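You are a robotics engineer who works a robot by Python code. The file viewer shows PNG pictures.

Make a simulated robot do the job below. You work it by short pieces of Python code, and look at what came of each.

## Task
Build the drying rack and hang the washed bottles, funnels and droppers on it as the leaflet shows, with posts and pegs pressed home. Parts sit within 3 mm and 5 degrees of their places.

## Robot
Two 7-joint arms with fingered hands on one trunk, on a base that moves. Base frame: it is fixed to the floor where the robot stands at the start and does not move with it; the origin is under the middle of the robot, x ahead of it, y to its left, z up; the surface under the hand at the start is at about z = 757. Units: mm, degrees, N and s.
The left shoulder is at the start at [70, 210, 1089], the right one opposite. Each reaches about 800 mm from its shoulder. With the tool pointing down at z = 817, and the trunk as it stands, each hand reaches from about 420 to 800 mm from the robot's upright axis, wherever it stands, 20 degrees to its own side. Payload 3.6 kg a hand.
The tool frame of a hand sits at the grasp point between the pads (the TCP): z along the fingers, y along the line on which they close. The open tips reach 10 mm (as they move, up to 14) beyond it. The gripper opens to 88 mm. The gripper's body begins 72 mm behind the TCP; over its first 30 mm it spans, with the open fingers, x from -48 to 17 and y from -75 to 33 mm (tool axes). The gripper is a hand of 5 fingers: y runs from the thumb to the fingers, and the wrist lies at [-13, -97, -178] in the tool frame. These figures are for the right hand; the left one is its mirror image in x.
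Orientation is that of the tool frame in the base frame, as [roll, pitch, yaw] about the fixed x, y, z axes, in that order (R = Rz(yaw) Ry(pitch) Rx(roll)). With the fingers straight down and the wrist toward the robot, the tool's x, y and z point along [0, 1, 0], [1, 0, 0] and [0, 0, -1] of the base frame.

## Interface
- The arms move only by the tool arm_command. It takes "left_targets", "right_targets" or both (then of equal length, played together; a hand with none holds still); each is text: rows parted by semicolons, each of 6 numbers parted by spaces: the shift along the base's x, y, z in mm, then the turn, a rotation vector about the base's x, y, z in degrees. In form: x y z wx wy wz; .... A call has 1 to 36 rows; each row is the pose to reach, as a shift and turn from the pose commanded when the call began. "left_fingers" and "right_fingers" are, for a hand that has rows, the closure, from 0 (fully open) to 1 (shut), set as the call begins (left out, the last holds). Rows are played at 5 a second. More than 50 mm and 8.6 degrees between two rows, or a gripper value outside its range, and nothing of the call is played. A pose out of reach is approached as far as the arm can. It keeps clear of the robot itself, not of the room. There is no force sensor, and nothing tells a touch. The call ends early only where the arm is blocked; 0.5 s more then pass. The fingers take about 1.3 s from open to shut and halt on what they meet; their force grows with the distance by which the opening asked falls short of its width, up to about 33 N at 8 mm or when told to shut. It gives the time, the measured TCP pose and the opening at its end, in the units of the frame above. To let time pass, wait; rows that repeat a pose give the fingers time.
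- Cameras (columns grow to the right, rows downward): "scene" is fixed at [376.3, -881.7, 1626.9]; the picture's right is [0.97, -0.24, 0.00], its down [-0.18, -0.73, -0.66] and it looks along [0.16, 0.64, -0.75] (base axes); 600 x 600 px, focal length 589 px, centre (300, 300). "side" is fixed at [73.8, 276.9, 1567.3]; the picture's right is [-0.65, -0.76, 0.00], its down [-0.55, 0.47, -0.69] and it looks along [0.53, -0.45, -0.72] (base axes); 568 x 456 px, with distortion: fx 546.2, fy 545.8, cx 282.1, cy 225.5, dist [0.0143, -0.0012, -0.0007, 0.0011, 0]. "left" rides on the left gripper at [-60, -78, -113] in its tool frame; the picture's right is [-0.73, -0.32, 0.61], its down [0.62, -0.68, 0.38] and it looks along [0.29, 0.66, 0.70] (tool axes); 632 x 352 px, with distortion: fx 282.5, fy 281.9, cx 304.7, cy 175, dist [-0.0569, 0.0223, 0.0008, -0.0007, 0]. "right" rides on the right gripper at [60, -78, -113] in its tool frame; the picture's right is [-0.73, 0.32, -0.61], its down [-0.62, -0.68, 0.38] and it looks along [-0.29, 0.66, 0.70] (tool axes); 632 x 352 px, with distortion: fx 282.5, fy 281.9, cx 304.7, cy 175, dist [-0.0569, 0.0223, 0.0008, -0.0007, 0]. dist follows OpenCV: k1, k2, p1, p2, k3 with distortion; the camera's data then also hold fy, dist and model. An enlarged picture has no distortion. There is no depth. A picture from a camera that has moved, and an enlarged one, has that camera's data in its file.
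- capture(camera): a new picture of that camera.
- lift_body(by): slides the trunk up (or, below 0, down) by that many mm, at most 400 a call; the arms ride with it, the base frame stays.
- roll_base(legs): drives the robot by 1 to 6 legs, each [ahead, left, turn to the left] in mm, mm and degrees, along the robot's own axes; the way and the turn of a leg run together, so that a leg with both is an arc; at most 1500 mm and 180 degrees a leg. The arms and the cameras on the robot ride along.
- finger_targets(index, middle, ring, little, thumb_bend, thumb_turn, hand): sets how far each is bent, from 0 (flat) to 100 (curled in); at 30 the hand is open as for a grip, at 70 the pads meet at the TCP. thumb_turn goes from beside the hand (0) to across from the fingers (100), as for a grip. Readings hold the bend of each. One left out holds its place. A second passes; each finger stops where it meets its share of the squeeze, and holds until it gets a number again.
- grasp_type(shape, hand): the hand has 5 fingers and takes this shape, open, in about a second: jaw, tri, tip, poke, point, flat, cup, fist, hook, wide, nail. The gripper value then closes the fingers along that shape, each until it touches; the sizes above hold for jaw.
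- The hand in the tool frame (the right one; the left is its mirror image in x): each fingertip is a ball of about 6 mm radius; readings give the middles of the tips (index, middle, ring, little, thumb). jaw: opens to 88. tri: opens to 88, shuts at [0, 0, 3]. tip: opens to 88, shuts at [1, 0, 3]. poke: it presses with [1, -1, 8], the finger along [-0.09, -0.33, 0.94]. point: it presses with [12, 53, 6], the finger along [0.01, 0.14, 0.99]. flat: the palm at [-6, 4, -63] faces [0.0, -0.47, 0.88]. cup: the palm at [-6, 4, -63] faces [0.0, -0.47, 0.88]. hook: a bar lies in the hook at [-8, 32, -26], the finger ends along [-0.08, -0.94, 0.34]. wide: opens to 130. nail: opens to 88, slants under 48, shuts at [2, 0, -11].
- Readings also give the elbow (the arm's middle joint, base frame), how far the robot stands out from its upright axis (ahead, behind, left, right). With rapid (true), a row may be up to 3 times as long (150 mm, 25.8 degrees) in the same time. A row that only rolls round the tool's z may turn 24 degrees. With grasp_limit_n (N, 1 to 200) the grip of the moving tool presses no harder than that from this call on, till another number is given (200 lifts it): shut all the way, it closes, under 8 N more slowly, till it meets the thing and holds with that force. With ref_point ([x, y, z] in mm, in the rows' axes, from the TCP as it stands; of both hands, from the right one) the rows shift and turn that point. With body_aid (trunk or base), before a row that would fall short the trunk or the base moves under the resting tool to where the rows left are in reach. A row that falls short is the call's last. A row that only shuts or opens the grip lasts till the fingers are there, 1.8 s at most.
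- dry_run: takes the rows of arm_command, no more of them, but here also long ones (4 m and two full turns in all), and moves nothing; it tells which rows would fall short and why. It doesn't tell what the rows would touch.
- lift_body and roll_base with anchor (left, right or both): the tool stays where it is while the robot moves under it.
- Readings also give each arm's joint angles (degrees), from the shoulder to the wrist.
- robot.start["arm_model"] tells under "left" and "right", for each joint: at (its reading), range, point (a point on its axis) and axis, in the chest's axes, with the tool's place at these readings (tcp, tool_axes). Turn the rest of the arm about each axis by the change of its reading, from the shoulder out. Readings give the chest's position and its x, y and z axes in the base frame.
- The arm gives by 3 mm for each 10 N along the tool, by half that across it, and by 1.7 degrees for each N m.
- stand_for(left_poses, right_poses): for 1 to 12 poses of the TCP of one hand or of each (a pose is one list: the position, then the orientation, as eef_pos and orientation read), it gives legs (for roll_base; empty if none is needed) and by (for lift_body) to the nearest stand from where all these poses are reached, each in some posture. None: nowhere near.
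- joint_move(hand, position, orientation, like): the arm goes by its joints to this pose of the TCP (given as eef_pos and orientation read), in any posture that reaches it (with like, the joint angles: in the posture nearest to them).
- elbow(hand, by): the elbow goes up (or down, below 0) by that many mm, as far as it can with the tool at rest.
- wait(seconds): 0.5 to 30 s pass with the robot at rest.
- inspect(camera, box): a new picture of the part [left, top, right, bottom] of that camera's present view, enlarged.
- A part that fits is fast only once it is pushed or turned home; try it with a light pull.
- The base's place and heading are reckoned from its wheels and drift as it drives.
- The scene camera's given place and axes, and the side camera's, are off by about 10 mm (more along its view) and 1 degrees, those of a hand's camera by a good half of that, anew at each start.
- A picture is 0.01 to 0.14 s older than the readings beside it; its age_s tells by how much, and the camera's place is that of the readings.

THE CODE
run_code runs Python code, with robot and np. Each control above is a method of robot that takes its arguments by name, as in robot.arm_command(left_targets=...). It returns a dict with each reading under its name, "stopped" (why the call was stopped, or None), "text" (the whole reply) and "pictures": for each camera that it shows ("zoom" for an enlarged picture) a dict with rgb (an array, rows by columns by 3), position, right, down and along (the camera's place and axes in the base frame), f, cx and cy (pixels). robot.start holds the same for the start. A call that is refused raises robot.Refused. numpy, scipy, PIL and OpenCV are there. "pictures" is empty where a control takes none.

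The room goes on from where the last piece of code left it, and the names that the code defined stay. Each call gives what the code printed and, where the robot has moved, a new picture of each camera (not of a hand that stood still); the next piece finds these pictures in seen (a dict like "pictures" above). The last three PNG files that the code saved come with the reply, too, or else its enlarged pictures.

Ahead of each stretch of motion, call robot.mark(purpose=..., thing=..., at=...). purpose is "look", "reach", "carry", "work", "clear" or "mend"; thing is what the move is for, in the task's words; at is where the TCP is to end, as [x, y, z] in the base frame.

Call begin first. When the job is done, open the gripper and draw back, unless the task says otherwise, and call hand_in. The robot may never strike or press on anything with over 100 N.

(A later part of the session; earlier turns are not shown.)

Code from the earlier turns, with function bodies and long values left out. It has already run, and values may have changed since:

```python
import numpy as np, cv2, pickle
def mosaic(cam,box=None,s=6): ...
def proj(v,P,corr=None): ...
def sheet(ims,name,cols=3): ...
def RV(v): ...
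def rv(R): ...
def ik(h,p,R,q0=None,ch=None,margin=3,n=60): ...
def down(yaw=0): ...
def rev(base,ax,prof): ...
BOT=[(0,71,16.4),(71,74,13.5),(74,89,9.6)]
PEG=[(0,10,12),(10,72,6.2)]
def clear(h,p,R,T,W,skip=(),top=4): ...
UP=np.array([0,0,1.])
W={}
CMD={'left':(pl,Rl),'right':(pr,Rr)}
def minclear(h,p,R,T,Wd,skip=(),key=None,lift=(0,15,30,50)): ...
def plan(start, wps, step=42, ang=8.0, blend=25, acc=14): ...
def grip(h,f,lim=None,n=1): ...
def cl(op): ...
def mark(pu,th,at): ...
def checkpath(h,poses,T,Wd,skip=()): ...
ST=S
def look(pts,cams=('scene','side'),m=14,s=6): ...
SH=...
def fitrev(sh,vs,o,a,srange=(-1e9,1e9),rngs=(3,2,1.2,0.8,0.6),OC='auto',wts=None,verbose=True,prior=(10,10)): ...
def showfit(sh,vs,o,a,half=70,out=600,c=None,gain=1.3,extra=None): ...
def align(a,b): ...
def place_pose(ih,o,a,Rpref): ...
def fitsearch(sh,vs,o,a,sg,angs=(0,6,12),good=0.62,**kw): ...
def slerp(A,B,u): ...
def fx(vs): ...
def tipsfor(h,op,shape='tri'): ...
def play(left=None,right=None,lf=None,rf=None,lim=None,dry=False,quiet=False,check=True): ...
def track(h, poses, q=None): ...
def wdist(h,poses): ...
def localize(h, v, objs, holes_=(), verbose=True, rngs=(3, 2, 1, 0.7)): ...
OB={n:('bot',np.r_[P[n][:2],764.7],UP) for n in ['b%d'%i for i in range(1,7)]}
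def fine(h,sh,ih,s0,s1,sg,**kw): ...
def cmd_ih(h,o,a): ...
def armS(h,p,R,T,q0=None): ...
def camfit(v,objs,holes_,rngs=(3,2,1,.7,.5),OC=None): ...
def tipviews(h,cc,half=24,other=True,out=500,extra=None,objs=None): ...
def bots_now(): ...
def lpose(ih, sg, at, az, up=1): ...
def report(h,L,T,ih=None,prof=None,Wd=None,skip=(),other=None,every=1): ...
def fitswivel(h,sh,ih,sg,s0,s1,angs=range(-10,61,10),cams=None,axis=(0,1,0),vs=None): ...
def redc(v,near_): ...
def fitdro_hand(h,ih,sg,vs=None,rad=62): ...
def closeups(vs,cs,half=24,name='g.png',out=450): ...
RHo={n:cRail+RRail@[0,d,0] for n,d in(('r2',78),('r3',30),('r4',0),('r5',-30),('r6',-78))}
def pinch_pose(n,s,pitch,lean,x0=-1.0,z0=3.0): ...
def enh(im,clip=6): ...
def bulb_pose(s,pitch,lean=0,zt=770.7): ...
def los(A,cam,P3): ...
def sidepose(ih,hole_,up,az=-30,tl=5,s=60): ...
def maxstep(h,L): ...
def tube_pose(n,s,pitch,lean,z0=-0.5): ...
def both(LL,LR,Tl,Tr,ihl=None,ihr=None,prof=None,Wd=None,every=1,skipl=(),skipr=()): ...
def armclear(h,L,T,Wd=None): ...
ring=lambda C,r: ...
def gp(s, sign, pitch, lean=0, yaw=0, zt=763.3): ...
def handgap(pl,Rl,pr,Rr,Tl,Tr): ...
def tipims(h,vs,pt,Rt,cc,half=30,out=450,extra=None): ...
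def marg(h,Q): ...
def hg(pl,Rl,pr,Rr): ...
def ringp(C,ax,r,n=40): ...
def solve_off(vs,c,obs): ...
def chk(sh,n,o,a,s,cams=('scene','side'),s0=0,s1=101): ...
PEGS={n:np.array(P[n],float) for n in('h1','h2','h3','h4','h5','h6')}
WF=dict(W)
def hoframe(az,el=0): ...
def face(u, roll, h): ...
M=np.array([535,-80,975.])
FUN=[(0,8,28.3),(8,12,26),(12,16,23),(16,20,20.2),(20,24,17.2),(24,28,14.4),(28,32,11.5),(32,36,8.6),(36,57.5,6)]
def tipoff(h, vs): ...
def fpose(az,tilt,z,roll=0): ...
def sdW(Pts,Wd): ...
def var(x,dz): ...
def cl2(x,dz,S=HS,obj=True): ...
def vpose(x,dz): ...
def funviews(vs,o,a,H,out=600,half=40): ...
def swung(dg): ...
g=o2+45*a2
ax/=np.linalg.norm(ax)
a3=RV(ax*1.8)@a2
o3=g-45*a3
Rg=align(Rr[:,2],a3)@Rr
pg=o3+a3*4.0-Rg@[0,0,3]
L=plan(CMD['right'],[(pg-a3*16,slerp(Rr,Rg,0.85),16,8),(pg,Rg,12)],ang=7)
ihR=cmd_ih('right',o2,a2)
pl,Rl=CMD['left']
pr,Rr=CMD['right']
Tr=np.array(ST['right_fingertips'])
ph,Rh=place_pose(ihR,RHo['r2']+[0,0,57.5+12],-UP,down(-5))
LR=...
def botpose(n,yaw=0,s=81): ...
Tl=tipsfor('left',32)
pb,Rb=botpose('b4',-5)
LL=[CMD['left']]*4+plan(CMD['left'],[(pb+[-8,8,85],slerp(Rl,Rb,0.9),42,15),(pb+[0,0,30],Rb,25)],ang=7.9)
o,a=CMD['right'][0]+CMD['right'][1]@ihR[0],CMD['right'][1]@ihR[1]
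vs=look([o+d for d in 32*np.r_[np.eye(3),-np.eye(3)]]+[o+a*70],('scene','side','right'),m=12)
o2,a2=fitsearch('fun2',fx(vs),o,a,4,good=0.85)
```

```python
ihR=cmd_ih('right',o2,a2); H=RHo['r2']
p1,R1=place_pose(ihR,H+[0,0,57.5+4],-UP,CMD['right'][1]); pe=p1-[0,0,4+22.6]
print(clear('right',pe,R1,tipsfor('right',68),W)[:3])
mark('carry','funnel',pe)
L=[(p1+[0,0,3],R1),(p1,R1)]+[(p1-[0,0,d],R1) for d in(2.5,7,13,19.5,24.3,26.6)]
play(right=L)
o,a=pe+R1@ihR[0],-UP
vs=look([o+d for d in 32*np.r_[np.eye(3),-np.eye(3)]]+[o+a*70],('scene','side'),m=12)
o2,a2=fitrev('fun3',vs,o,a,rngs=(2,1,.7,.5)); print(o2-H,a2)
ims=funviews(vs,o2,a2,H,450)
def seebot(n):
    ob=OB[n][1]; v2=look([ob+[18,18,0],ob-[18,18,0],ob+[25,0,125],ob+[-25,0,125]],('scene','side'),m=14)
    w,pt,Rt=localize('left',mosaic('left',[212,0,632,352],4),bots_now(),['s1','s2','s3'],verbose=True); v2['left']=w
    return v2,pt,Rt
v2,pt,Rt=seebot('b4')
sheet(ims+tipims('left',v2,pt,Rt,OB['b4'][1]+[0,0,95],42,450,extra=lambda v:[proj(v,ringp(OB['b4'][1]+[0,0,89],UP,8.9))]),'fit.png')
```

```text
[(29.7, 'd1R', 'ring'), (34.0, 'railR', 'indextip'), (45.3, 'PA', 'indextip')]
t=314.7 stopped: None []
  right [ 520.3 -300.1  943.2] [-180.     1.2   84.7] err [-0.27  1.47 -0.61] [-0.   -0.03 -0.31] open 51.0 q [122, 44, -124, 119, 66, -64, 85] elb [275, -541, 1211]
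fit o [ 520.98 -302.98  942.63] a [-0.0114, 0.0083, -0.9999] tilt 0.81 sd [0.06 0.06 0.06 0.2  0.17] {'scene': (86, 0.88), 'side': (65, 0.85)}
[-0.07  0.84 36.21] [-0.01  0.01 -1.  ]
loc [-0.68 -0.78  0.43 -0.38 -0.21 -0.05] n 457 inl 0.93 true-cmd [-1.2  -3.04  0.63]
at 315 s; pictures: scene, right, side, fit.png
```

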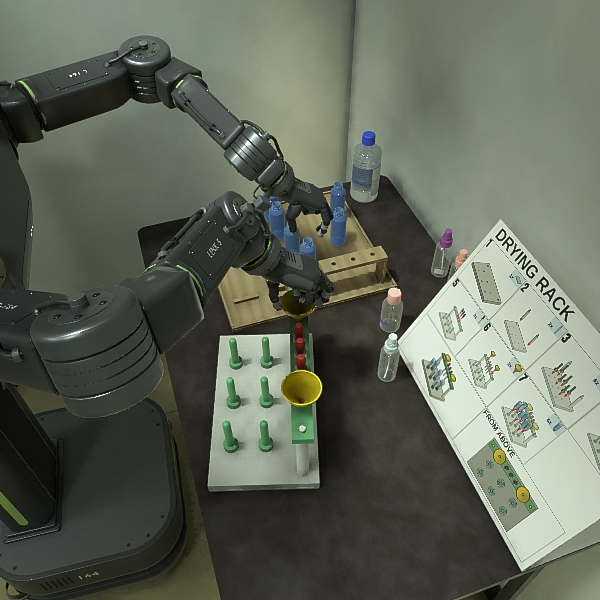

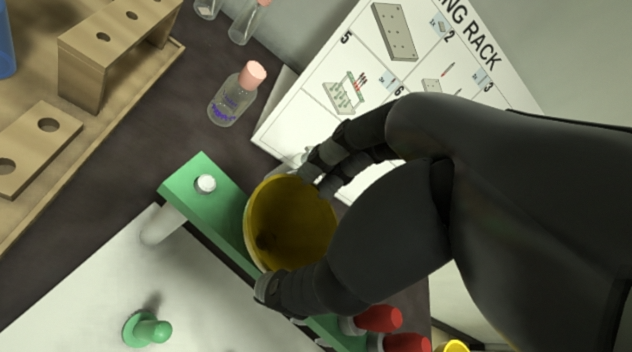

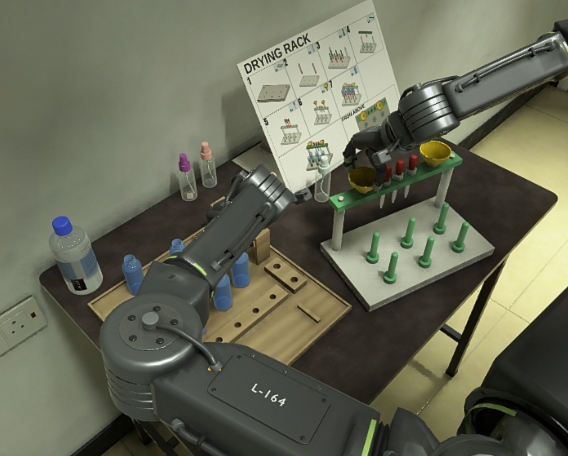

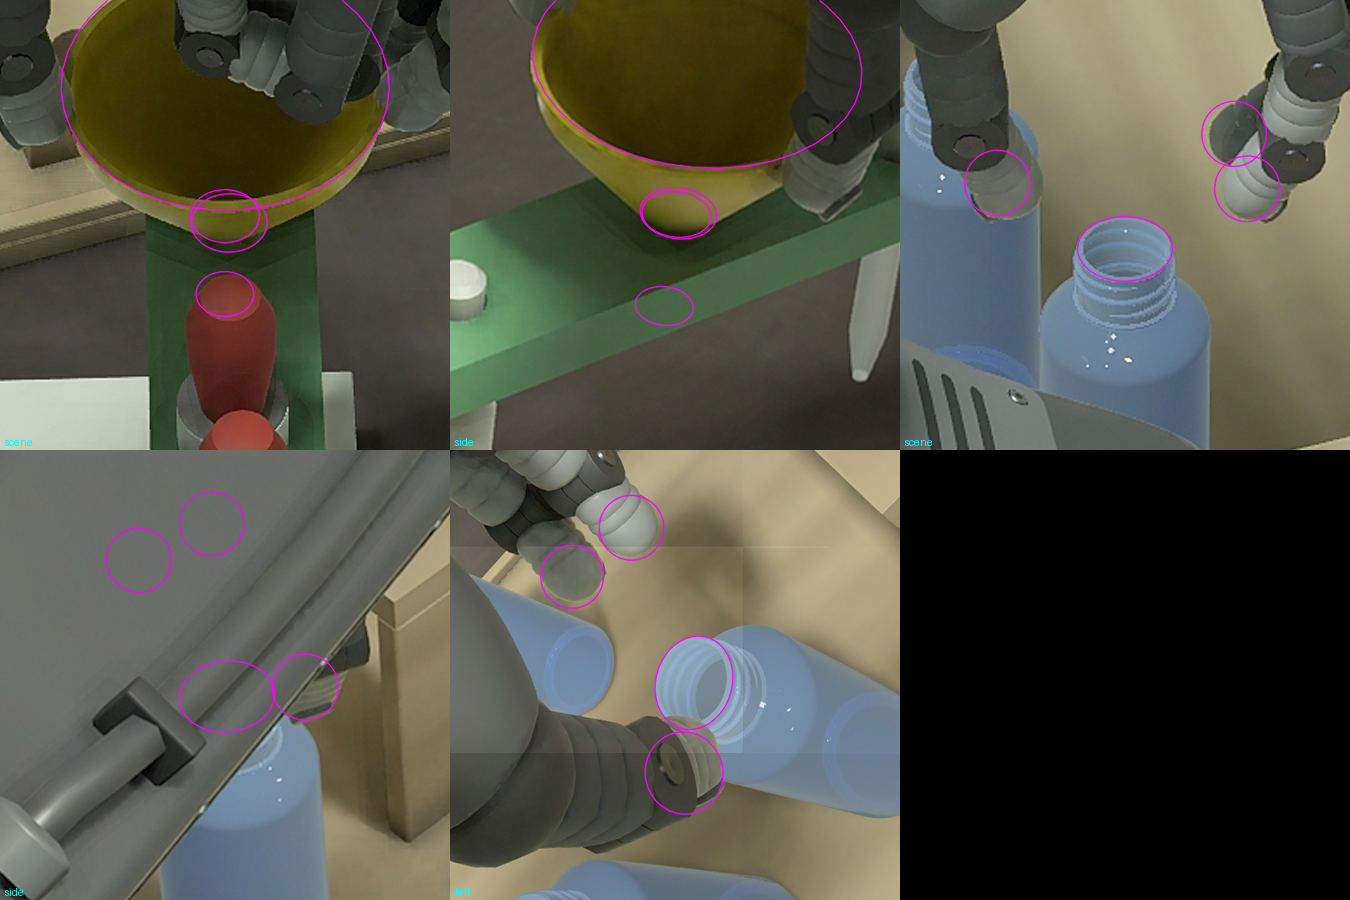

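```python
pr,Rr=CMD['right']; pn=pb+[0,2.5,-0.5]
mark('reach','bottle',pn)
LL=plan(CMD['left'],[(pn,Rb,14)])
play(left=LL,right=[(pr+[0,-0.7,-1.4],Rr)],lf=cl(28))
pr,Rr=CMD['right']
play(left=[CMD['left']],right=[(pr,Rr)]*2+[(pr+[0,0,d],Rr) for d in(6,22,46,66,76)],lf=1.0,rf=cl(68),lim=5)
print(ST['left_fingertips'],ST['left_bend'])
W['Fr2']=WF['Fr2']
o,a=H+[0,0,34.5],-UP
vs=look([o+d for d in 32*np.r_[np.eye(3),-np.eye(3)]]+[o+a*70],('scene','side'),m=12)
o2,a2=fitrev('fun3',vs,o,a,rngs=(1.5,1,.7,.5)); print(o2-H,a2)
ims=funviews(vs,o2,a2,H,450)
ob=OB['b4'][1]; v2=look([ob,ob+[0,0,89]],('scene','side','left'),m=24); oo,aa=fitrev('bot',v2,ob,UP,wts={'left':.1},rngs=(2,1,.7)); ihL=cmd_ih('left',oo,aa); print(ihL)
sheet(ims+showfit('bot',v2,oo,aa,out=450),'fit.png')
```

```text
t=316.4 stopped: None []
  left [596.  -75.4 848.2] [-179.9   -0.1   85.1] err [-0.72 -1.76 -0.4 ] [0.11 0.09 0.1 ] open 28.9 q [89, 28, -100, 93, 52, -64, 73] elb [354, 196, 1084]
  right [ 520.7 -301.3  942.1] [-180.     1.1   84.7] err [ 0.13  0.97 -0.31] [ 0.1  -0.04 -0.31] open 51.0 q [122, 44, -124, 119, 66, -64, 85] elb [276, -541, 1208]
t=319.5 stopped: None []
  left [596.1 -75.2 848.6] [-179.9   -0.1   85.1] err [-0.62 -1.56  0.  ] [0.11 0.09 0.1 ] open 12.1 q [88, 28, -100, 93, 52, -64, 73] elb [353, 196, 1083]
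  right [ 519.4 -303.1 1015.8] [-180.     1.1   84.7] err [-1.17 -0.83 -2.61] [ 0.1  -0.04 -0.31] open 69.1 q [130, 45, -119, 116, 78, -69, 77] elb [256, -545, 1235]
[[-6.9, 8.2, 2.6], [6.9, 9.7, 2.8], [21.1, -4.1, -50.8], [30.9, -5.7, -56.0], [0.5, -16.0, 2.7]] [67.0, 66.0, 99.0, 100.0, 62.0, 100.0]
fit o [ 521.28 -303.83  941.14] a [-0.0092, 0.0077, -0.9999] tilt 0.69 sd [0.06 0.04 0.04 0.16 0.11] {'scene': (124, 0.85), 'side': (113, 0.83)}
[ 0.23 -0.02 34.72] [-0.01  0.01 -1.  ]
fit o [595.44 -74.11 763.87] a [0.0099, -0.0148, 0.9998] tilt 1.02 sd [0.14 0.43 0.43 0.46 0.44] {'scene': (34, 1.0), 'left': (122, 0.65)}
(array([-0.58, -1.24, 84.73]), array([-0.01,  0.01, -1.  ]))
at 319 s; pictures: scene, right, left, side, fit.png
```

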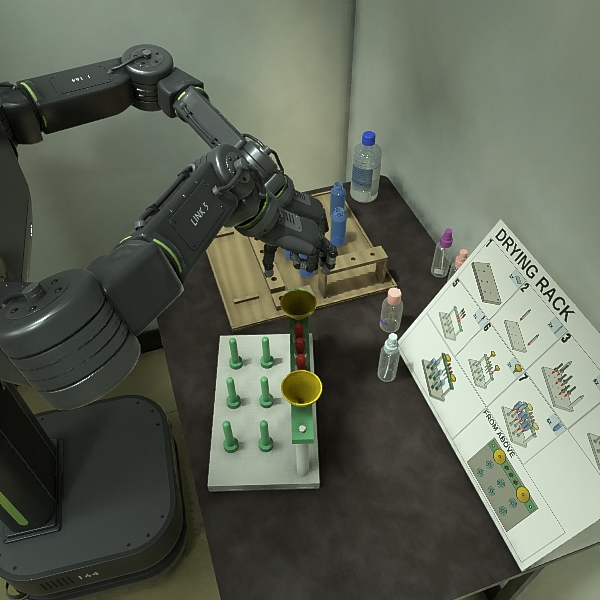

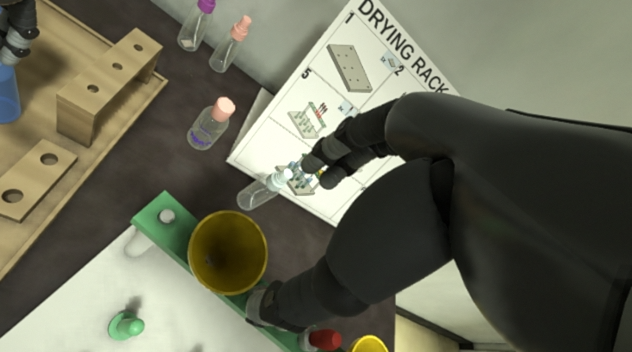

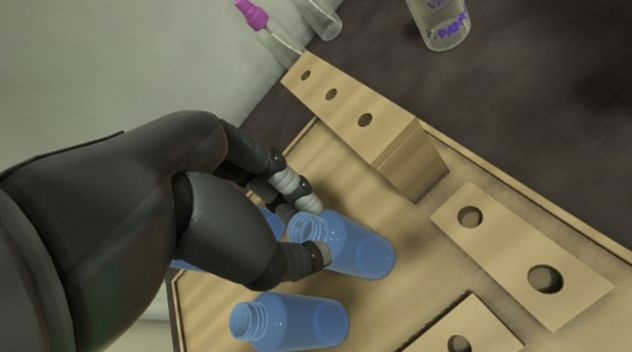

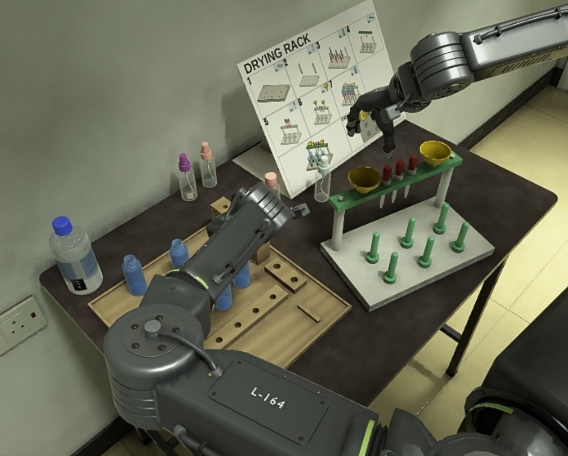

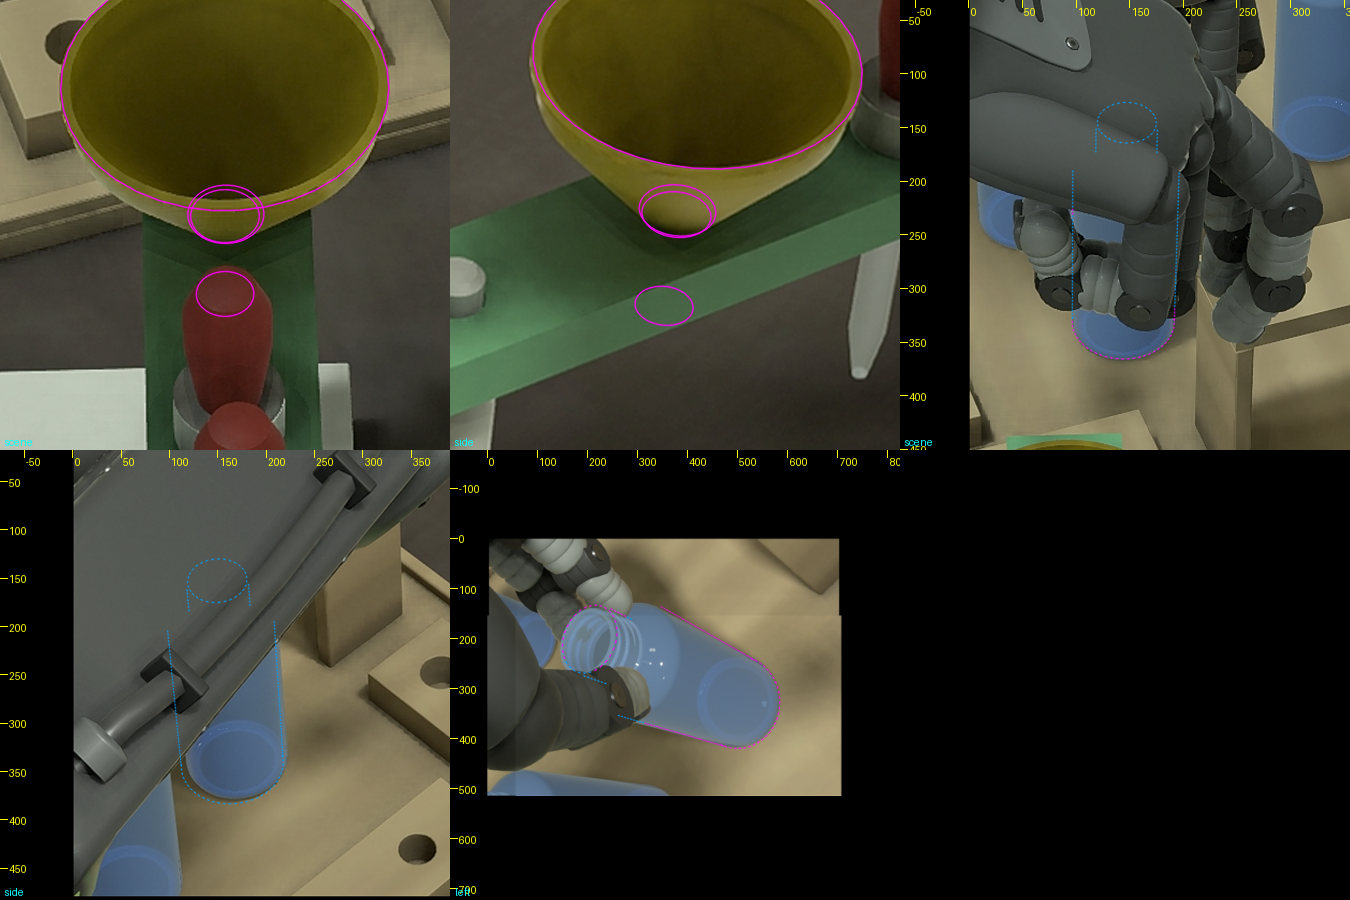

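```python
OB.pop('b4',None); W.pop('b4',None); ch=np.array(ST['chest position'])
print({n:(OB[n][1].round(1),OB[n][2].round(3)) for n in PEGS}, SH['peg'], PEG)
Tr42=tipsfor('right',42); Tr30=tipsfor('right',28)
def ihbot(phi,sg=13):
    a_=np.array([np.sin(np.radians(phi)),0,np.cos(np.radians(phi))]); return np.array([0,-0.7,3.])-a_*sg,a_
for n in('h4','h5','h6'):
  for yaw in(62,77):
    row=[]
    for phi in(12,18,24,30):
        R=down(yaw)@RV([0,-phi,0]); p,R=place_pose(ihbot(phi),np.r_[PEGS[n][:2],878],-UP,R)
        c=min(clear('right',p+[0,0,dz],R,Tr42,WF,skip=('B'+n,n,'Bh1','Bh2','Bh3'))[0] for dz in(0,20,40,60,80)); q,e=ik('right',p,R,[100,50,-100,110,90,-40,-20],ch)
        row.append((phi,c[:2],int(wdist('right',[(p,R)])[0]),int(marg('right',q).min()),round(float(e),1)))
    print(n,yaw,row,np.round(q))
for n in('h1','h2','h3'):
  for yaw in(47,62,77):
    R=down(yaw); p,R=place_pose(ihbot(0),np.r_[PEGS[n][:2],878],-UP,R)
    c=min(clear('right',p+[0,0,dz],R,Tr42,WF,skip=('B'+n,n))[0] for dz in(0,20,40,60,80)); q,e=ik('right',p+[0,0,70],R,[100,50,-100,110,90,-40,-20],ch)
    print(n,yaw,c,wdist('right',[(p,R)]),np.round(q),round(float(e),1))
```

```text
{'h1': (array([ 412.3, -277.2,  779.2]), array([0., 0., 1.])), 'h2': (array([ 394.5, -355.2,  779.2]), array([0., 0., 1.])), 'h3': (array([ 376.6, -433.2,  779.2]), array([0., 0., 1.])), 'h4': (array([ 466. , -289.5,  779.2]), array([0., 0., 1.])), 'h5': (array([ 448.1, -367.5,  779.2]), array([0., 0., 1.])), 'h6': (array([ 430.2, -445.5,  779.2]), array([0., 0., 1.]))} {'segs': [(0, 10, 12, 12), (10, 66, 6.2, 6.2), (-11, 0, 5, 5)], 'rims': [(0, 12, -1), (10, 12, 1), (-11, 5, -1)]} [(0, 10, 12), (10, 72, 6.2)]
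h4 62 [(12, (-4.7, 'Fr2'), 333, 20, 0.0), (18, (0.3, 'Fr2'), 317, 16, 0.0), (24, (5.4, 'Fr2'), 302, 13, 0.0), (30, (10.8, 'Fr2'), 288, 10, 0.0)] [  92.   62. -108.  134.   38.  -49.   20.]
h4 77 [(12, (-0.4, 'Fr2'), 355, 25, 0.0), (18, (4.1, 'Fr2'), 337, 21, 0.0), (24, (9.3, 'Fr2'), 321, 17, 0.0), (30, (14.6, 'Fr2'), 305, 13, 0.0)] [  93.   66. -109.  130.   54.  -36.   -6.]
h5 62 [(12, (8.2, 'railR'), 330, 19, 0.1), (18, (13.6, 'railR'), 312, 15, 0.0), (24, (19.0, 'railR'), 296, 11, 0.0), (30, (18.6, 'Bh4'), 281, 8, 0.1)] [  94.   79. -111.  135.   46.  -40.    3.]
h5 77 [(12, (10.9, 'railR'), 354, 25, 0.1), (18, (16.5, 'railR'), 337, 20, 0.1), (24, (18.0, 'Bh4'), 320, 17, 0.0), (30, (18.0, 'Bh4'), 304, 13, 0.0)] [  95.   82. -110.  130.   72.  -32.  -32.]
h6 62 [(12, (-5.8, 'Fr6'), 346, 23, 0.1), (18, (-0.8, 'Fr6'), 328, 18, 0.2), (24, (4.3, 'Fr6'), 311, 15, 0.0), (30, (9.8, 'Fr6'), 296, 11, 0.0)] [  97.   95. -112.  132.   66.  -34.  -26.]
h6 77 [(12, (-0.9, 'Fr6'), 371, 29, 0.0), (18, (3.2, 'Fr6'), 354, 25, 0.0), (24, (8.4, 'Fr6'), 339, 21, 0.0), (30, (13.8, 'Fr6'), 324, 18, 0.0)] [  95.   94. -109.  126.   96.  -34.  -64.]
h1 47 (14.5, 'Bh4', 'ring') [290.] [ 105.   67. -103.  134.   80.  -52.   25.] 0.1
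h1 62 (17.1, 'Bh4', 'ring') [313.] [ 104.   67. -102.  129.   95.  -50.   -0.] 0.0
h1 77 (20.8, 'Bh4', 'ring') [338.] [ 102.   65. -100.  124.  109.  -53.  -24.] 0.0
h2 47 (14.5, 'Bh5', 'ring') [288.] [ 107.   83. -103.  135.   90.  -54.    5.] 0.0
h2 62 (17.1, 'Bh5', 'ring') [312.] [ 104.   82. -102.  129.  104.  -55.  -18.] 0.0
h2 77 (18.2, 'Bh1', 'middle') [337.] [102.  79. -99. 124. 115. -60. -38.] 0.0
h3 47 (14.6, 'Bh6', 'ring') [307.] [ 106.   97. -102.  131.  101.  -59.  -15.] 0.0
h3 62 (17.1, 'Bh6', 'ring') [332.] [ 104.   94. -100.  125.  112.  -63.  -35.] 0.0
h3 77 (18.2, 'Bh2', 'middle') [355.] [102.  90. -98. 120. 120. -69. -52.] 0.2
at 319 s; pictures: none, as the robot has not moved
```

```python
import inspect as _i
from PIL import Image
ims=[]
for c in ['scene','side','left','right']:
    r=robot.capture(camera=c)
    pic=list(r['pictures'].values())[0]
    Image.fromarray(pic['rgb']).save(f'c_{c}.png')
    ims.append(Image.fromarray(pic['rgb']))
big=Image.new('RGB',(1240,960))
big.paste(ims[0],(0,0)); big.paste(ims[1],(610,0)); big.paste(ims[2],(0,605)); big.paste(ims[3],(620,605))
big.save('all.png')
```

```text
at 319 s; pictures: c_left.png, c_right.png, all.png
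```

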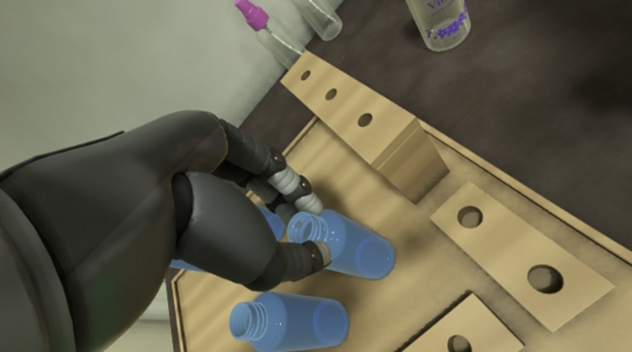

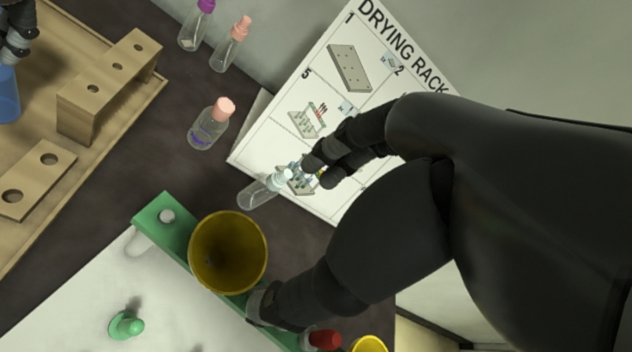

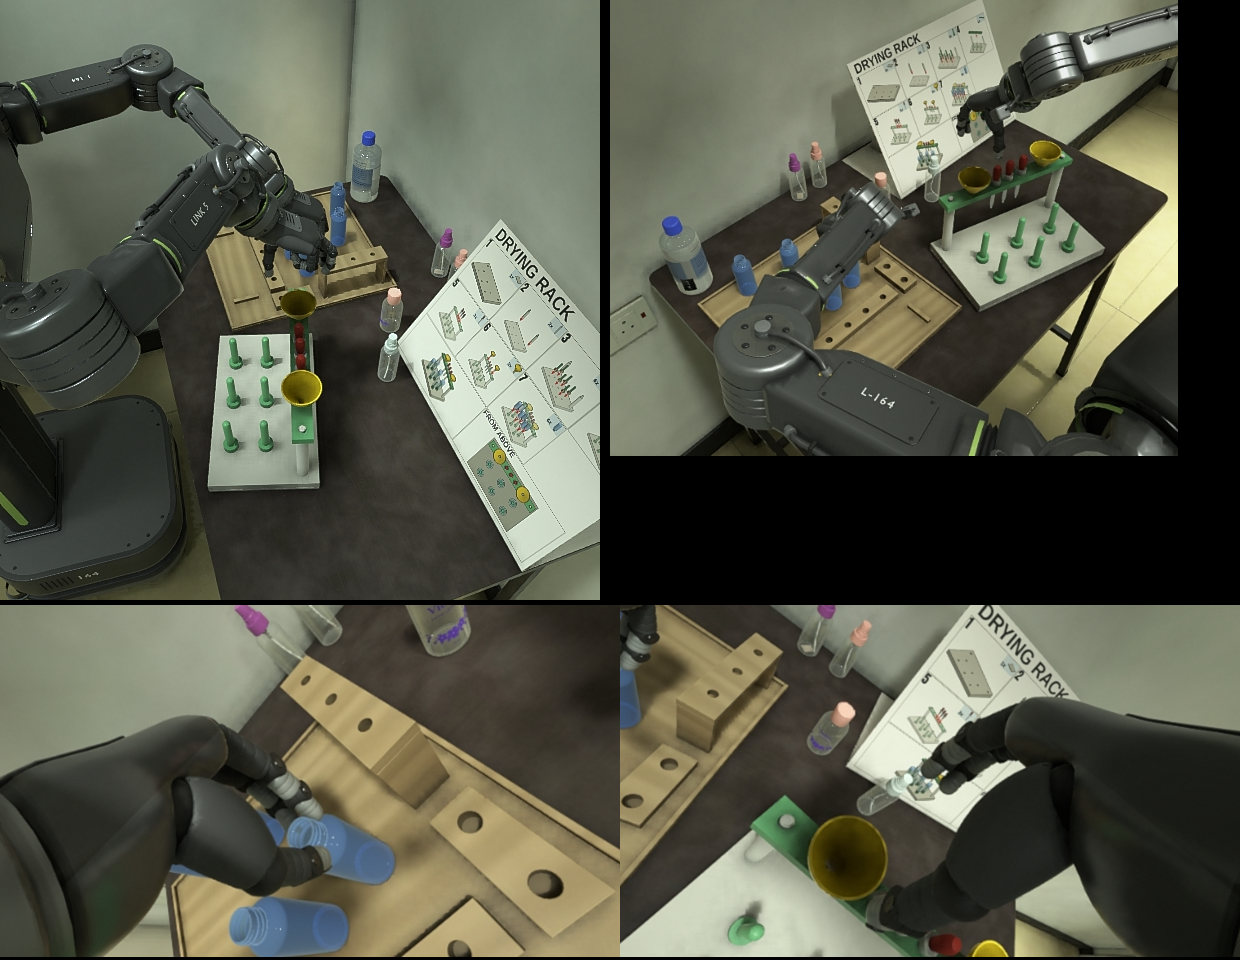

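```python
def hoplan(phi,el=0,az=-95,Mx=None,ihl=None,back=27,rolll=-12):
    Mx=M if Mx is None else np.array(Mx,float); u=hoframe(az,el); o=Mx+13*u
    pl=place_pose(ihl or ihL,o,-u,face(u,rolll,'left'))
    pr=place_pose(ihbot(phi),o,-u,face(-u,0,'right'))
    return u,o,pl,pr,(pr[0]+u*back,pr[1])
for el in (12,0,-10):
    u,o,pl,pr,pre=hoplan(31,el)
    p0,R0=CMD['left']
    LL=plan(CMD['left'],[(p0+[0,0,105],R0,35),pl],ang=7.8)
    LR=plan(CMD['right'],[pre],ang=7.8)
    print('el',el,len(LL),len(LR),pl[0],pr[0])
    QL=track('left',LL); QR=track('right',LR+[pr])
    print(QL[-1].round(0),QR[-1].round(0))
    both(LL,LR,np.array(ST['left_fingertips']),tipsfor('right',42),ihl=ihL,prof=BOT,every=2)
print([ (j['range']) for j in robot.start['arm_model']['left']['joints']] if 'joints' in robot.start['arm_model']['left'] else robot.start['arm_model']['left'])
```

```text
el 12 19 9 [541.   -10.48 958.34] [535.51 -82.25 977.05]
[ 31.  51. -41.  99. 149. -26.  17.   0.] [ 101.   33. -105.  113.   43.  -41.  129.    0.]
 0 L[597. -74. 858.] (34.3, 'b3', 'thumbtip') R[ 521. -295. 1017.] (66.6, 'Fr2', 'indextip') gap 132.2 elbL y195 objL (8.3, 'tray')
 2 L[597. -74. 915.] (66.1, 'b3', 'thumbtip') R[ 524. -251. 1009.] (62.0, 'Fr2', 'middletip') gap 92.8 elbL y199 objL (25.6, 'b3')
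 4 L[593. -70. 954.] (98.6, 'b3', 'thumbtip') R[ 528. -189.  998.] (78.1, 'Fr2', 'little') gap 67.0 elbL y217 objL (38.3, 'b3')
 6 L[585. -60. 955.] (93.6, 'b3', 'middletip') R[ 532. -132.  987.] (92.5, 'Fr2', 'palm') gap 61.6 elbL y255 objL (47.6, 'stand')
 8 L[577. -51. 955.] (90.1, 'b3', 'middletip') R[ 533. -109.  983.] (98.5, 'Fr2', 'palm') gap 45.8 elbL y285 objL (55.9, 'stand')
10 L[568. -42. 956.] (88.3, 'b3', 'middletip') R[ 533. -109.  983.] (98.5, 'Fr2', 'palm') gap 50.5 elbL y307 objL (69.6, 'stand')
12 L[560. -32. 957.] (80.3, 'b2', 'little') R[ 533. -109.  983.] (98.5, 'Fr2', 'palm') gap 57.8 elbL y320 objL (83.4, 'b3')
14 L[552. -23. 957.] (63.2, 'b2', 'palm') R[ 533. -109.  983.] (98.5, 'Fr2', 'palm') gap 67.0 elbL y322 objL (90.4, 'b3')
16 L[544. -14. 958.] (45.2, 'b2', 'palm') R[ 533. -109.  983.] (98.5, 'Fr2', 'palm') gap 76.9 elbL y312 objL (95.4, 'b3')
18 L[541. -10. 958.] (38.6, 'b2', 'palm') R[ 533. -109.  983.] (98.5, 'Fr2', 'palm') gap 81.1 elbL y305 objL (97.6, 'b3')
steps (np.float64(33.7), np.float64(7.67)) (np.float64(31.4), np.float64(7.66)) ik 0.1 0.2 wd 423.0 363.0
19 rows; ['every row is in reach']
el 0 18 11 [541.17  -8.54 973.21] [535.47 -82.62 976.55]
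[ 45.  59. -54. 104. 138. -22.  30.   0.] [ 90.  38. -98. 114.  29. -36. 138.   0.]
 0 L[597. -74. 858.] (34.1, 'b3', 'thumbtip') R[ 521. -297. 1017.] (66.7, 'Fr2', 'indextip') gap 133.8 elbL y195 objL (7.8, 'tray')
 2 L[597. -74. 912.] (63.5, 'b3', 'thumbtip') R[ 523. -264. 1010.] (59.9, 'Fr2', 'middletip') gap 104.4 elbL y198 objL (25.6, 'b3')
 4 L[593. -70. 955.] (99, '', '') R[ 526. -217. 1000.] (72.1, 'Fr2', 'middletip') gap 83.9 elbL y214 objL (37.6, 'b3')
 6 L[584. -59. 958.] (96.6, 'b3', 'middletip') R[ 529. -170.  990.] (72.0, 'Fr2', 'little') gap 96.1 elbL y253 objL (47.2, 'b3')
 8 L[575. -49. 961.] (95.5, 'b3', 'middletip') R[ 532. -127.  980.] (74.7, 'Fr2', 'palm') gap 60.4 elbL y284 objL (61.2, 'b3')
10 L[566. -38. 964.] (96.4, 'b3', 'middletip') R[ 533. -110.  977.] (74.8, 'Fr2', 'flange') gap 50.7 elbL y308 objL (75.8, 'b3')
12 L[557. -27. 968.] (91.9, 'b2', 'little') R[ 533. -110.  977.] (74.8, 'Fr2', 'flange') gap 59.9 elbL y324 objL (89.7, 'b3')
14 L[548. -17. 971.] (81.2, 'b2', 'little') R[ 533. -110.  977.] (74.8, 'Fr2', 'flange') gap 71.3 elbL y332 objL (99, '')
16 L[542. -10. 973.] (70.3, 'b2', 'palm') R[ 533. -110.  977.] (74.8, 'Fr2', 'flange') gap 79.8 elbL y331 objL (99, '')
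17 L[541.  -9. 973.] (68.7, 'b2', 'palm') R[ 533. -110.  977.] (74.8, 'Fr2', 'flange') gap 81.1 elbL y330 objL (99, '')
steps (np.float64(32.4), np.float64(7.43)) (np.float64(24.1), np.float64(7.35)) ik 0.1 0.2 wd 415.0 356.0
18 rows; ['every row is in reach']
el -10 16 12 [541.1   -9.32 985.69] [535.45 -82.85 976.08]
[ 60.  63. -67. 107. 122. -22.  46.   0.] [ 79.  40. -90. 114.  17. -31. 144.   0.]
 0 L[597. -74. 858.] (34.4, 'b3', 'thumbtip') R[ 521. -297. 1017.] (66.7, 'Fr2', 'indextip') gap 134.1 elbL y195 objL (8.5, 'tray')
 2 L[597. -74. 916.] (66.9, 'b3', 'thumbtip') R[ 523. -268. 1010.] (59.2, 'Fr2', 'middletip') gap 108.2 elbL y199 objL (25.6, 'b3')
 4 L[592. -68. 956.] (99, '', '') R[ 526. -226. 1000.] (66.0, 'Fr2', 'middletip') gap 95.2 elbL y219 objL (38.1, 'b3')
 6 L[581. -56. 962.] (99, '', '') R[ 528. -184.  990.] (61.5, 'Fr2', 'little') gap 110.7 elbL y259 objL (49.3, 'b3')
 8 L[571. -44. 969.] (99, '', '') R[ 531. -143.  980.] (58.9, 'Fr2', 'palm') gap 77.7 elbL y292 objL (66.2, 'b3')
10 L[560. -32. 975.] (99, '', '') R[ 533. -114.  972.] (54.2, 'Fr2', 'flange') gap 59.7 elbL y316 objL (85.0, 'b3')
12 L[550. -19. 981.] (99, '', '') R[ 533. -109.  971.] (52.7, 'Fr2', 'flange') gap 68.8 elbL y333 objL (99, '')
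14 L[542. -11. 985.] (95.5, 'b2', 'little') R[ 533. -109.  971.] (52.7, 'Fr2', 'flange') gap 79.5 elbL y340 objL (99, '')
15 L[541.  -9. 986.] (94.5, 'b2', 'little') R[ 533. -109.  971.] (52.7, 'Fr2', 'flange') gap 81.1 elbL y340 objL (99, '')
steps (np.float64(34.1), np.float64(7.75)) (np.float64(21.5), np.float64(7.58)) ik 0.1 0.1 wd 404.0 352.0
16 rows; ['every row is in reach']
{'at': [108.94, 34.48, -92.27, 101.46, 72.7, -80.9, 68.69], 'range': [[-66.0, 170.0], [-23.0, 147.0], [-147.0, 147.0], [2.0, 144.0], [-164.0, 164.0], [-81.0, 81.0], [-172.0, 172.0]], 'point': [[67.6, 143.2, 0.2], [67.6, 211.2, 0.1], [139.3, 263.3, 24.9], [322.5, 360.9, 86.9], [383.5, 286.6, 103.9], [459.2, 104.5, 122.1], [492.4, 104.5, 78.3]], 'axis': [[0.0, -1.0, 0.0008], [-0.3266, 0.0008, 0.9452], [-0.7791, -0.5664, -0.2688], [0.3051, 0.032, -0.9518], [-0.382, 0.9196, -0.0916], [-0.7422, -0.3643, -0.5626], [-0.6042, 0.0003, 0.7968]], 'slides': [False, False, False, False, False, False, False], 'tcp': [556.6, 91.8, -55.4], 'tool_axes': [[-0.0006, 1.0, -0.0008], [1.0, 0.0006, 0.003], [0.003, -0.0008, -1.0]]}
at 319 s; pictures: scene, side
```

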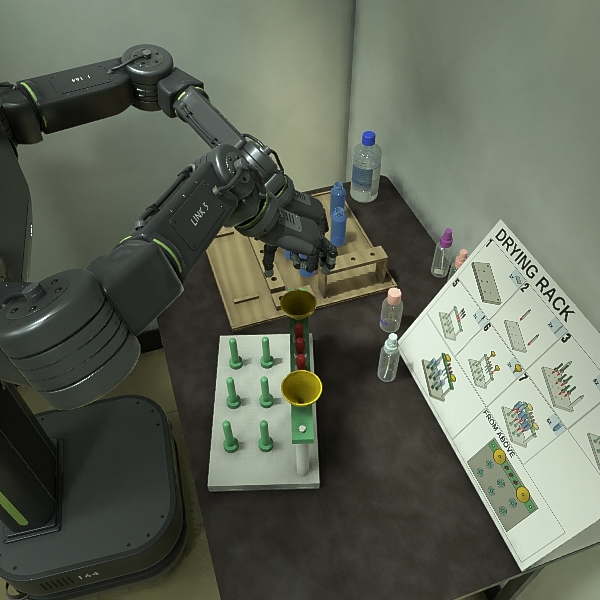

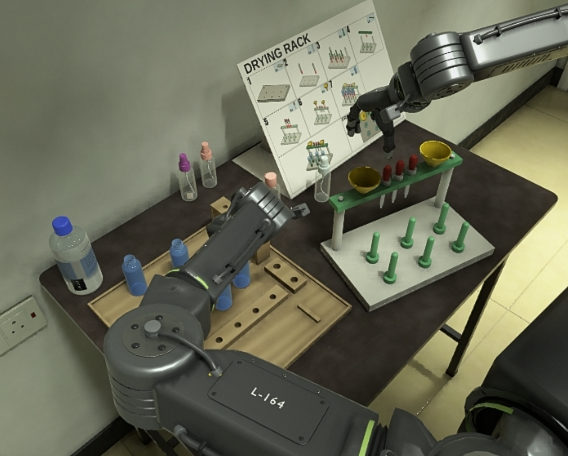

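```python
A_,e_=armS('right',*CMD['right'],tipsfor('right',42)); print(type(A_),np.array(A_).shape, np.array(A_)[:3])
def botdist(X,o,a):
    d=X-o; s=d@a; r=np.linalg.norm(d-np.outer(s,a),axis=1); best=np.full(len(X),1e9)
    for s0,s1,rr in BOT:
        ds=np.maximum(np.maximum(s0-s,s-s1),0); dr=np.maximum(r-rr,0); best=np.minimum(best,np.hypot(ds,dr))
    return best
def botgap(h,pose_,T,o,a):
    A_=np.array(armS(h,*pose_,T)[0]); return round(float((botdist(A_[:,:3],o,a)-A_[:,3]).min()),1)
def resample(start,L,n):
    X=[start]+list(L); m=len(L); out=[]
    for i in range(1,n+1):
        t=i*m/n; k=min(int(t),m-1); fr=t-k
        out.append((X[k][0]*(1-fr)+X[k+1][0]*fr, RV(rv(X[k+1][1]@X[k][1].T)*fr)@X[k][1]))
    return out
u,o,pl,pr,pre=hoplan(31,0)
p0,R0=CMD['left']
LL=plan(CMD['left'],[(p0+[0,0,105],R0,35),pl],ang=7.8)
LR=resample(CMD['right'],plan(CMD['right'],[pre],ang=7.8),len(LL))
print([botgap('right',r_,tipsfor('right',44),l_[0]+l_[1]@ihL[0],l_[1]@ihL[1]) for l_,r_ in zip(LL,LR)])
print('at grasp',botgap('right',pr,tipsfor('right',44),o,-u))
A_=np.array(armS('right',*pr,tipsfor('right',44))[0]); print(np.sort(botdist(A_[:,:3],o,-u)-A_[:,3])[:12].round(1))
```

```text
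<class 'numpy.ndarray'> (142, 4) [[ 546.33 -295.06 1086.21    8.  ]
 [ 547.51 -295.28 1081.23    7.94]
 [ 548.69 -295.5  1076.25    7.88]]
[255.9, 239.1, 216.1, 193.8, 177.9, 164.7, 151.9, 137.8, 121.5, 103.4, 84.3, 65.0, 46.0, 30.8, 18.9, 12.8, 10.8, 9.7]
at grasp 4.9
[ 4.9  5.4  6.2  6.9  7.1  7.2  8.8  8.8  9.6  9.6 10.7 12.3]
at 319 s; pictures: none, as the robot has not moved
```

```python
mark('carry','bottle',pl[0])
play(left=LL,right=LR,rf=cl(46))
vs,o1,a1=fine('left','bot',ihL,0,89,81)
print('o',o1,'a',a1,'planned',o,-u, 'cmd_ih',cmd_ih('left',o1,a1))
sheet(showfit('bot',vs,o1,a1,half=70),'g.png',3)
```

```text
t=324.4 stopped: None []
  left [540.5  -8.9 973.3] [-86.4  78.3 179.4] err [-0.67 -0.36  0.09] [-0.11 -0.32  0.09] open 12.3 q [44, 60, -52, 104, 136, -22, 31] elb [207, 327, 980]
  right [ 531.9 -110.8  976.1] [-179.   -59.1   84.2] err [-1.22 -1.28 -0.45] [0.15 0.5  0.06] open 45.7 q [91, 43, -98, 117, 32, -34, 134] elb [312, -529, 1093]
fit o [529.78 -93.89 968.81] a [0.1126, 0.9925, 0.0466] tilt 87.33 sd [0.05 0.05 0.07 0.06 0.08] {'scene': (109, 0.94), 'side': (141, 0.91), 'left': (125, 0.62)}
 score 0.86
o [529.78 -93.89 968.81] a [0.11 0.99 0.05] planned [533.87 -92.95 975.  ] [ 0.09  1.   -0.  ] cmd_ih (array([ 6.31, -3.87, 85.89]), array([-0.06,  0.03, -1.  ]))
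at 324 s; pictures: scene, right, left, side, g.png
```

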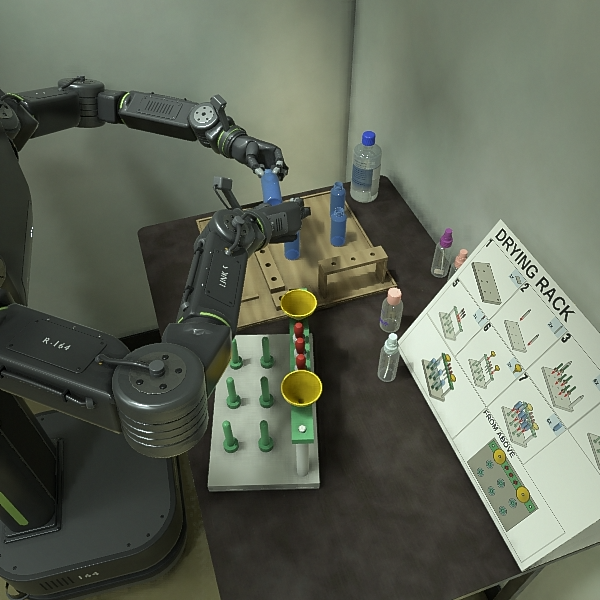

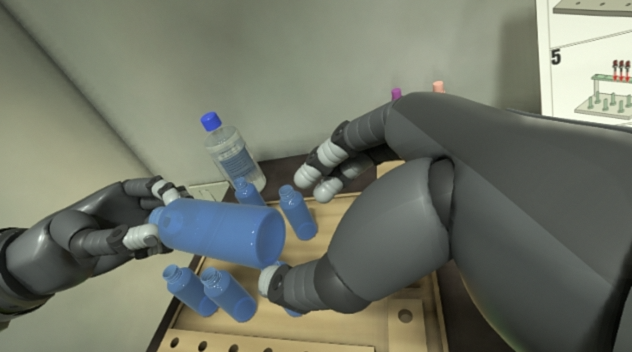

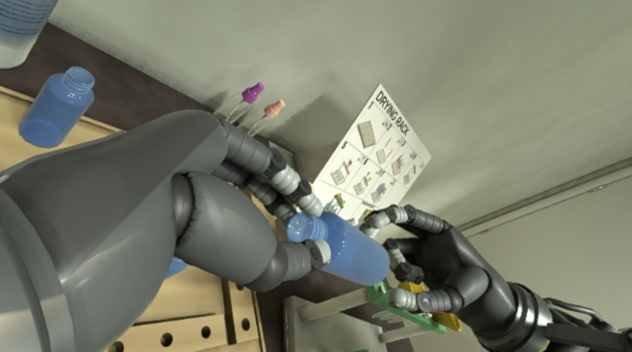

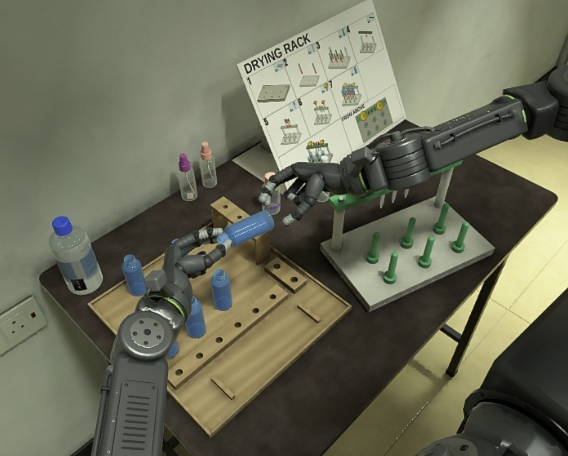

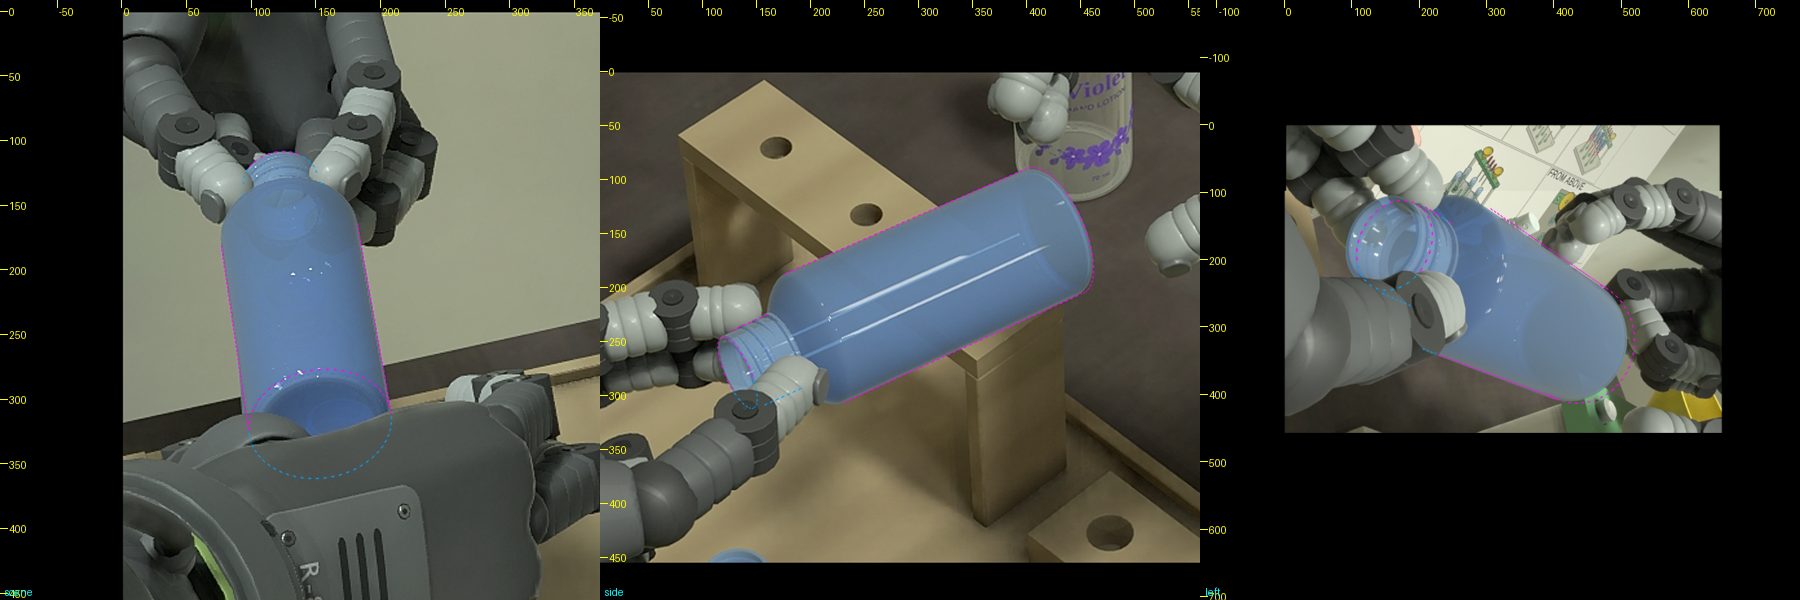

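```python
phi=31
pr=place_pose(ihbot(phi),o1,a1,face(-u,0,'right'))
mark('reach','bottle',pr[0])
LR=plan(CMD['right'],[(pr[0]-a1*16,pr[1],20,6),(pr[0],pr[1],12)],ang=7.8)
print(len(LR),[botgap('right',r_,tipsfor('right',45),o1,a1) for r_ in LR])
play(right=LR)
vs=look([o1,o1+a1*89],('scene','side','right'),m=24)
o2,a2=fitsearch('bot',fx(vs),o1,a1,81)
print(o2,a2,cmd_ih('right',o2,a2), ihbot(phi))
T=CMD['right'][0]+np.array(ST['right_fingertips'])@CMD['right'][1].T
print('tips gap',botdist(T[[0,1,4]],o2,a2)-6,(T[[0,1,4]]-o2)@a2)
sheet(tipims('right',vs,*CMD['right'],o2+a2*13,half=45,out=600),'g.png',3)
```

```text
4 [6.6, 5.2, 5.4, 5.4]
t=325.7 stopped: None []
  right [531.2 -82.4 971.6] [-178.6  -61.7   82.4] err [-0.45  1.29  0.76] [0.06 0.22 0.08] open 45.7 q [86, 38, -95, 116, 25, -37, 140] elb [324, -513, 1077]
fit o [529.8  -94.02 968.67] a [0.1118, 0.9925, 0.049] tilt 87.19 sd [0.08 0.06 0.1  0.09 0.1 ] {'scene': (78, 0.99), 'side': (129, 0.93)}
 score 0.92
[529.8  -94.02 968.67] [0.11 0.99 0.05] (array([-6.88, -0.66, -8.19]), array([ 0.52, -0.  ,  0.86])) (array([-6.7 , -0.7 , -8.14]), array([0.52, 0.  , 0.86]))
tips gap [6.63 7.98 5.73] [17.5   9.61 13.59]
at 326 s; pictures: scene, right, side, g.png
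```

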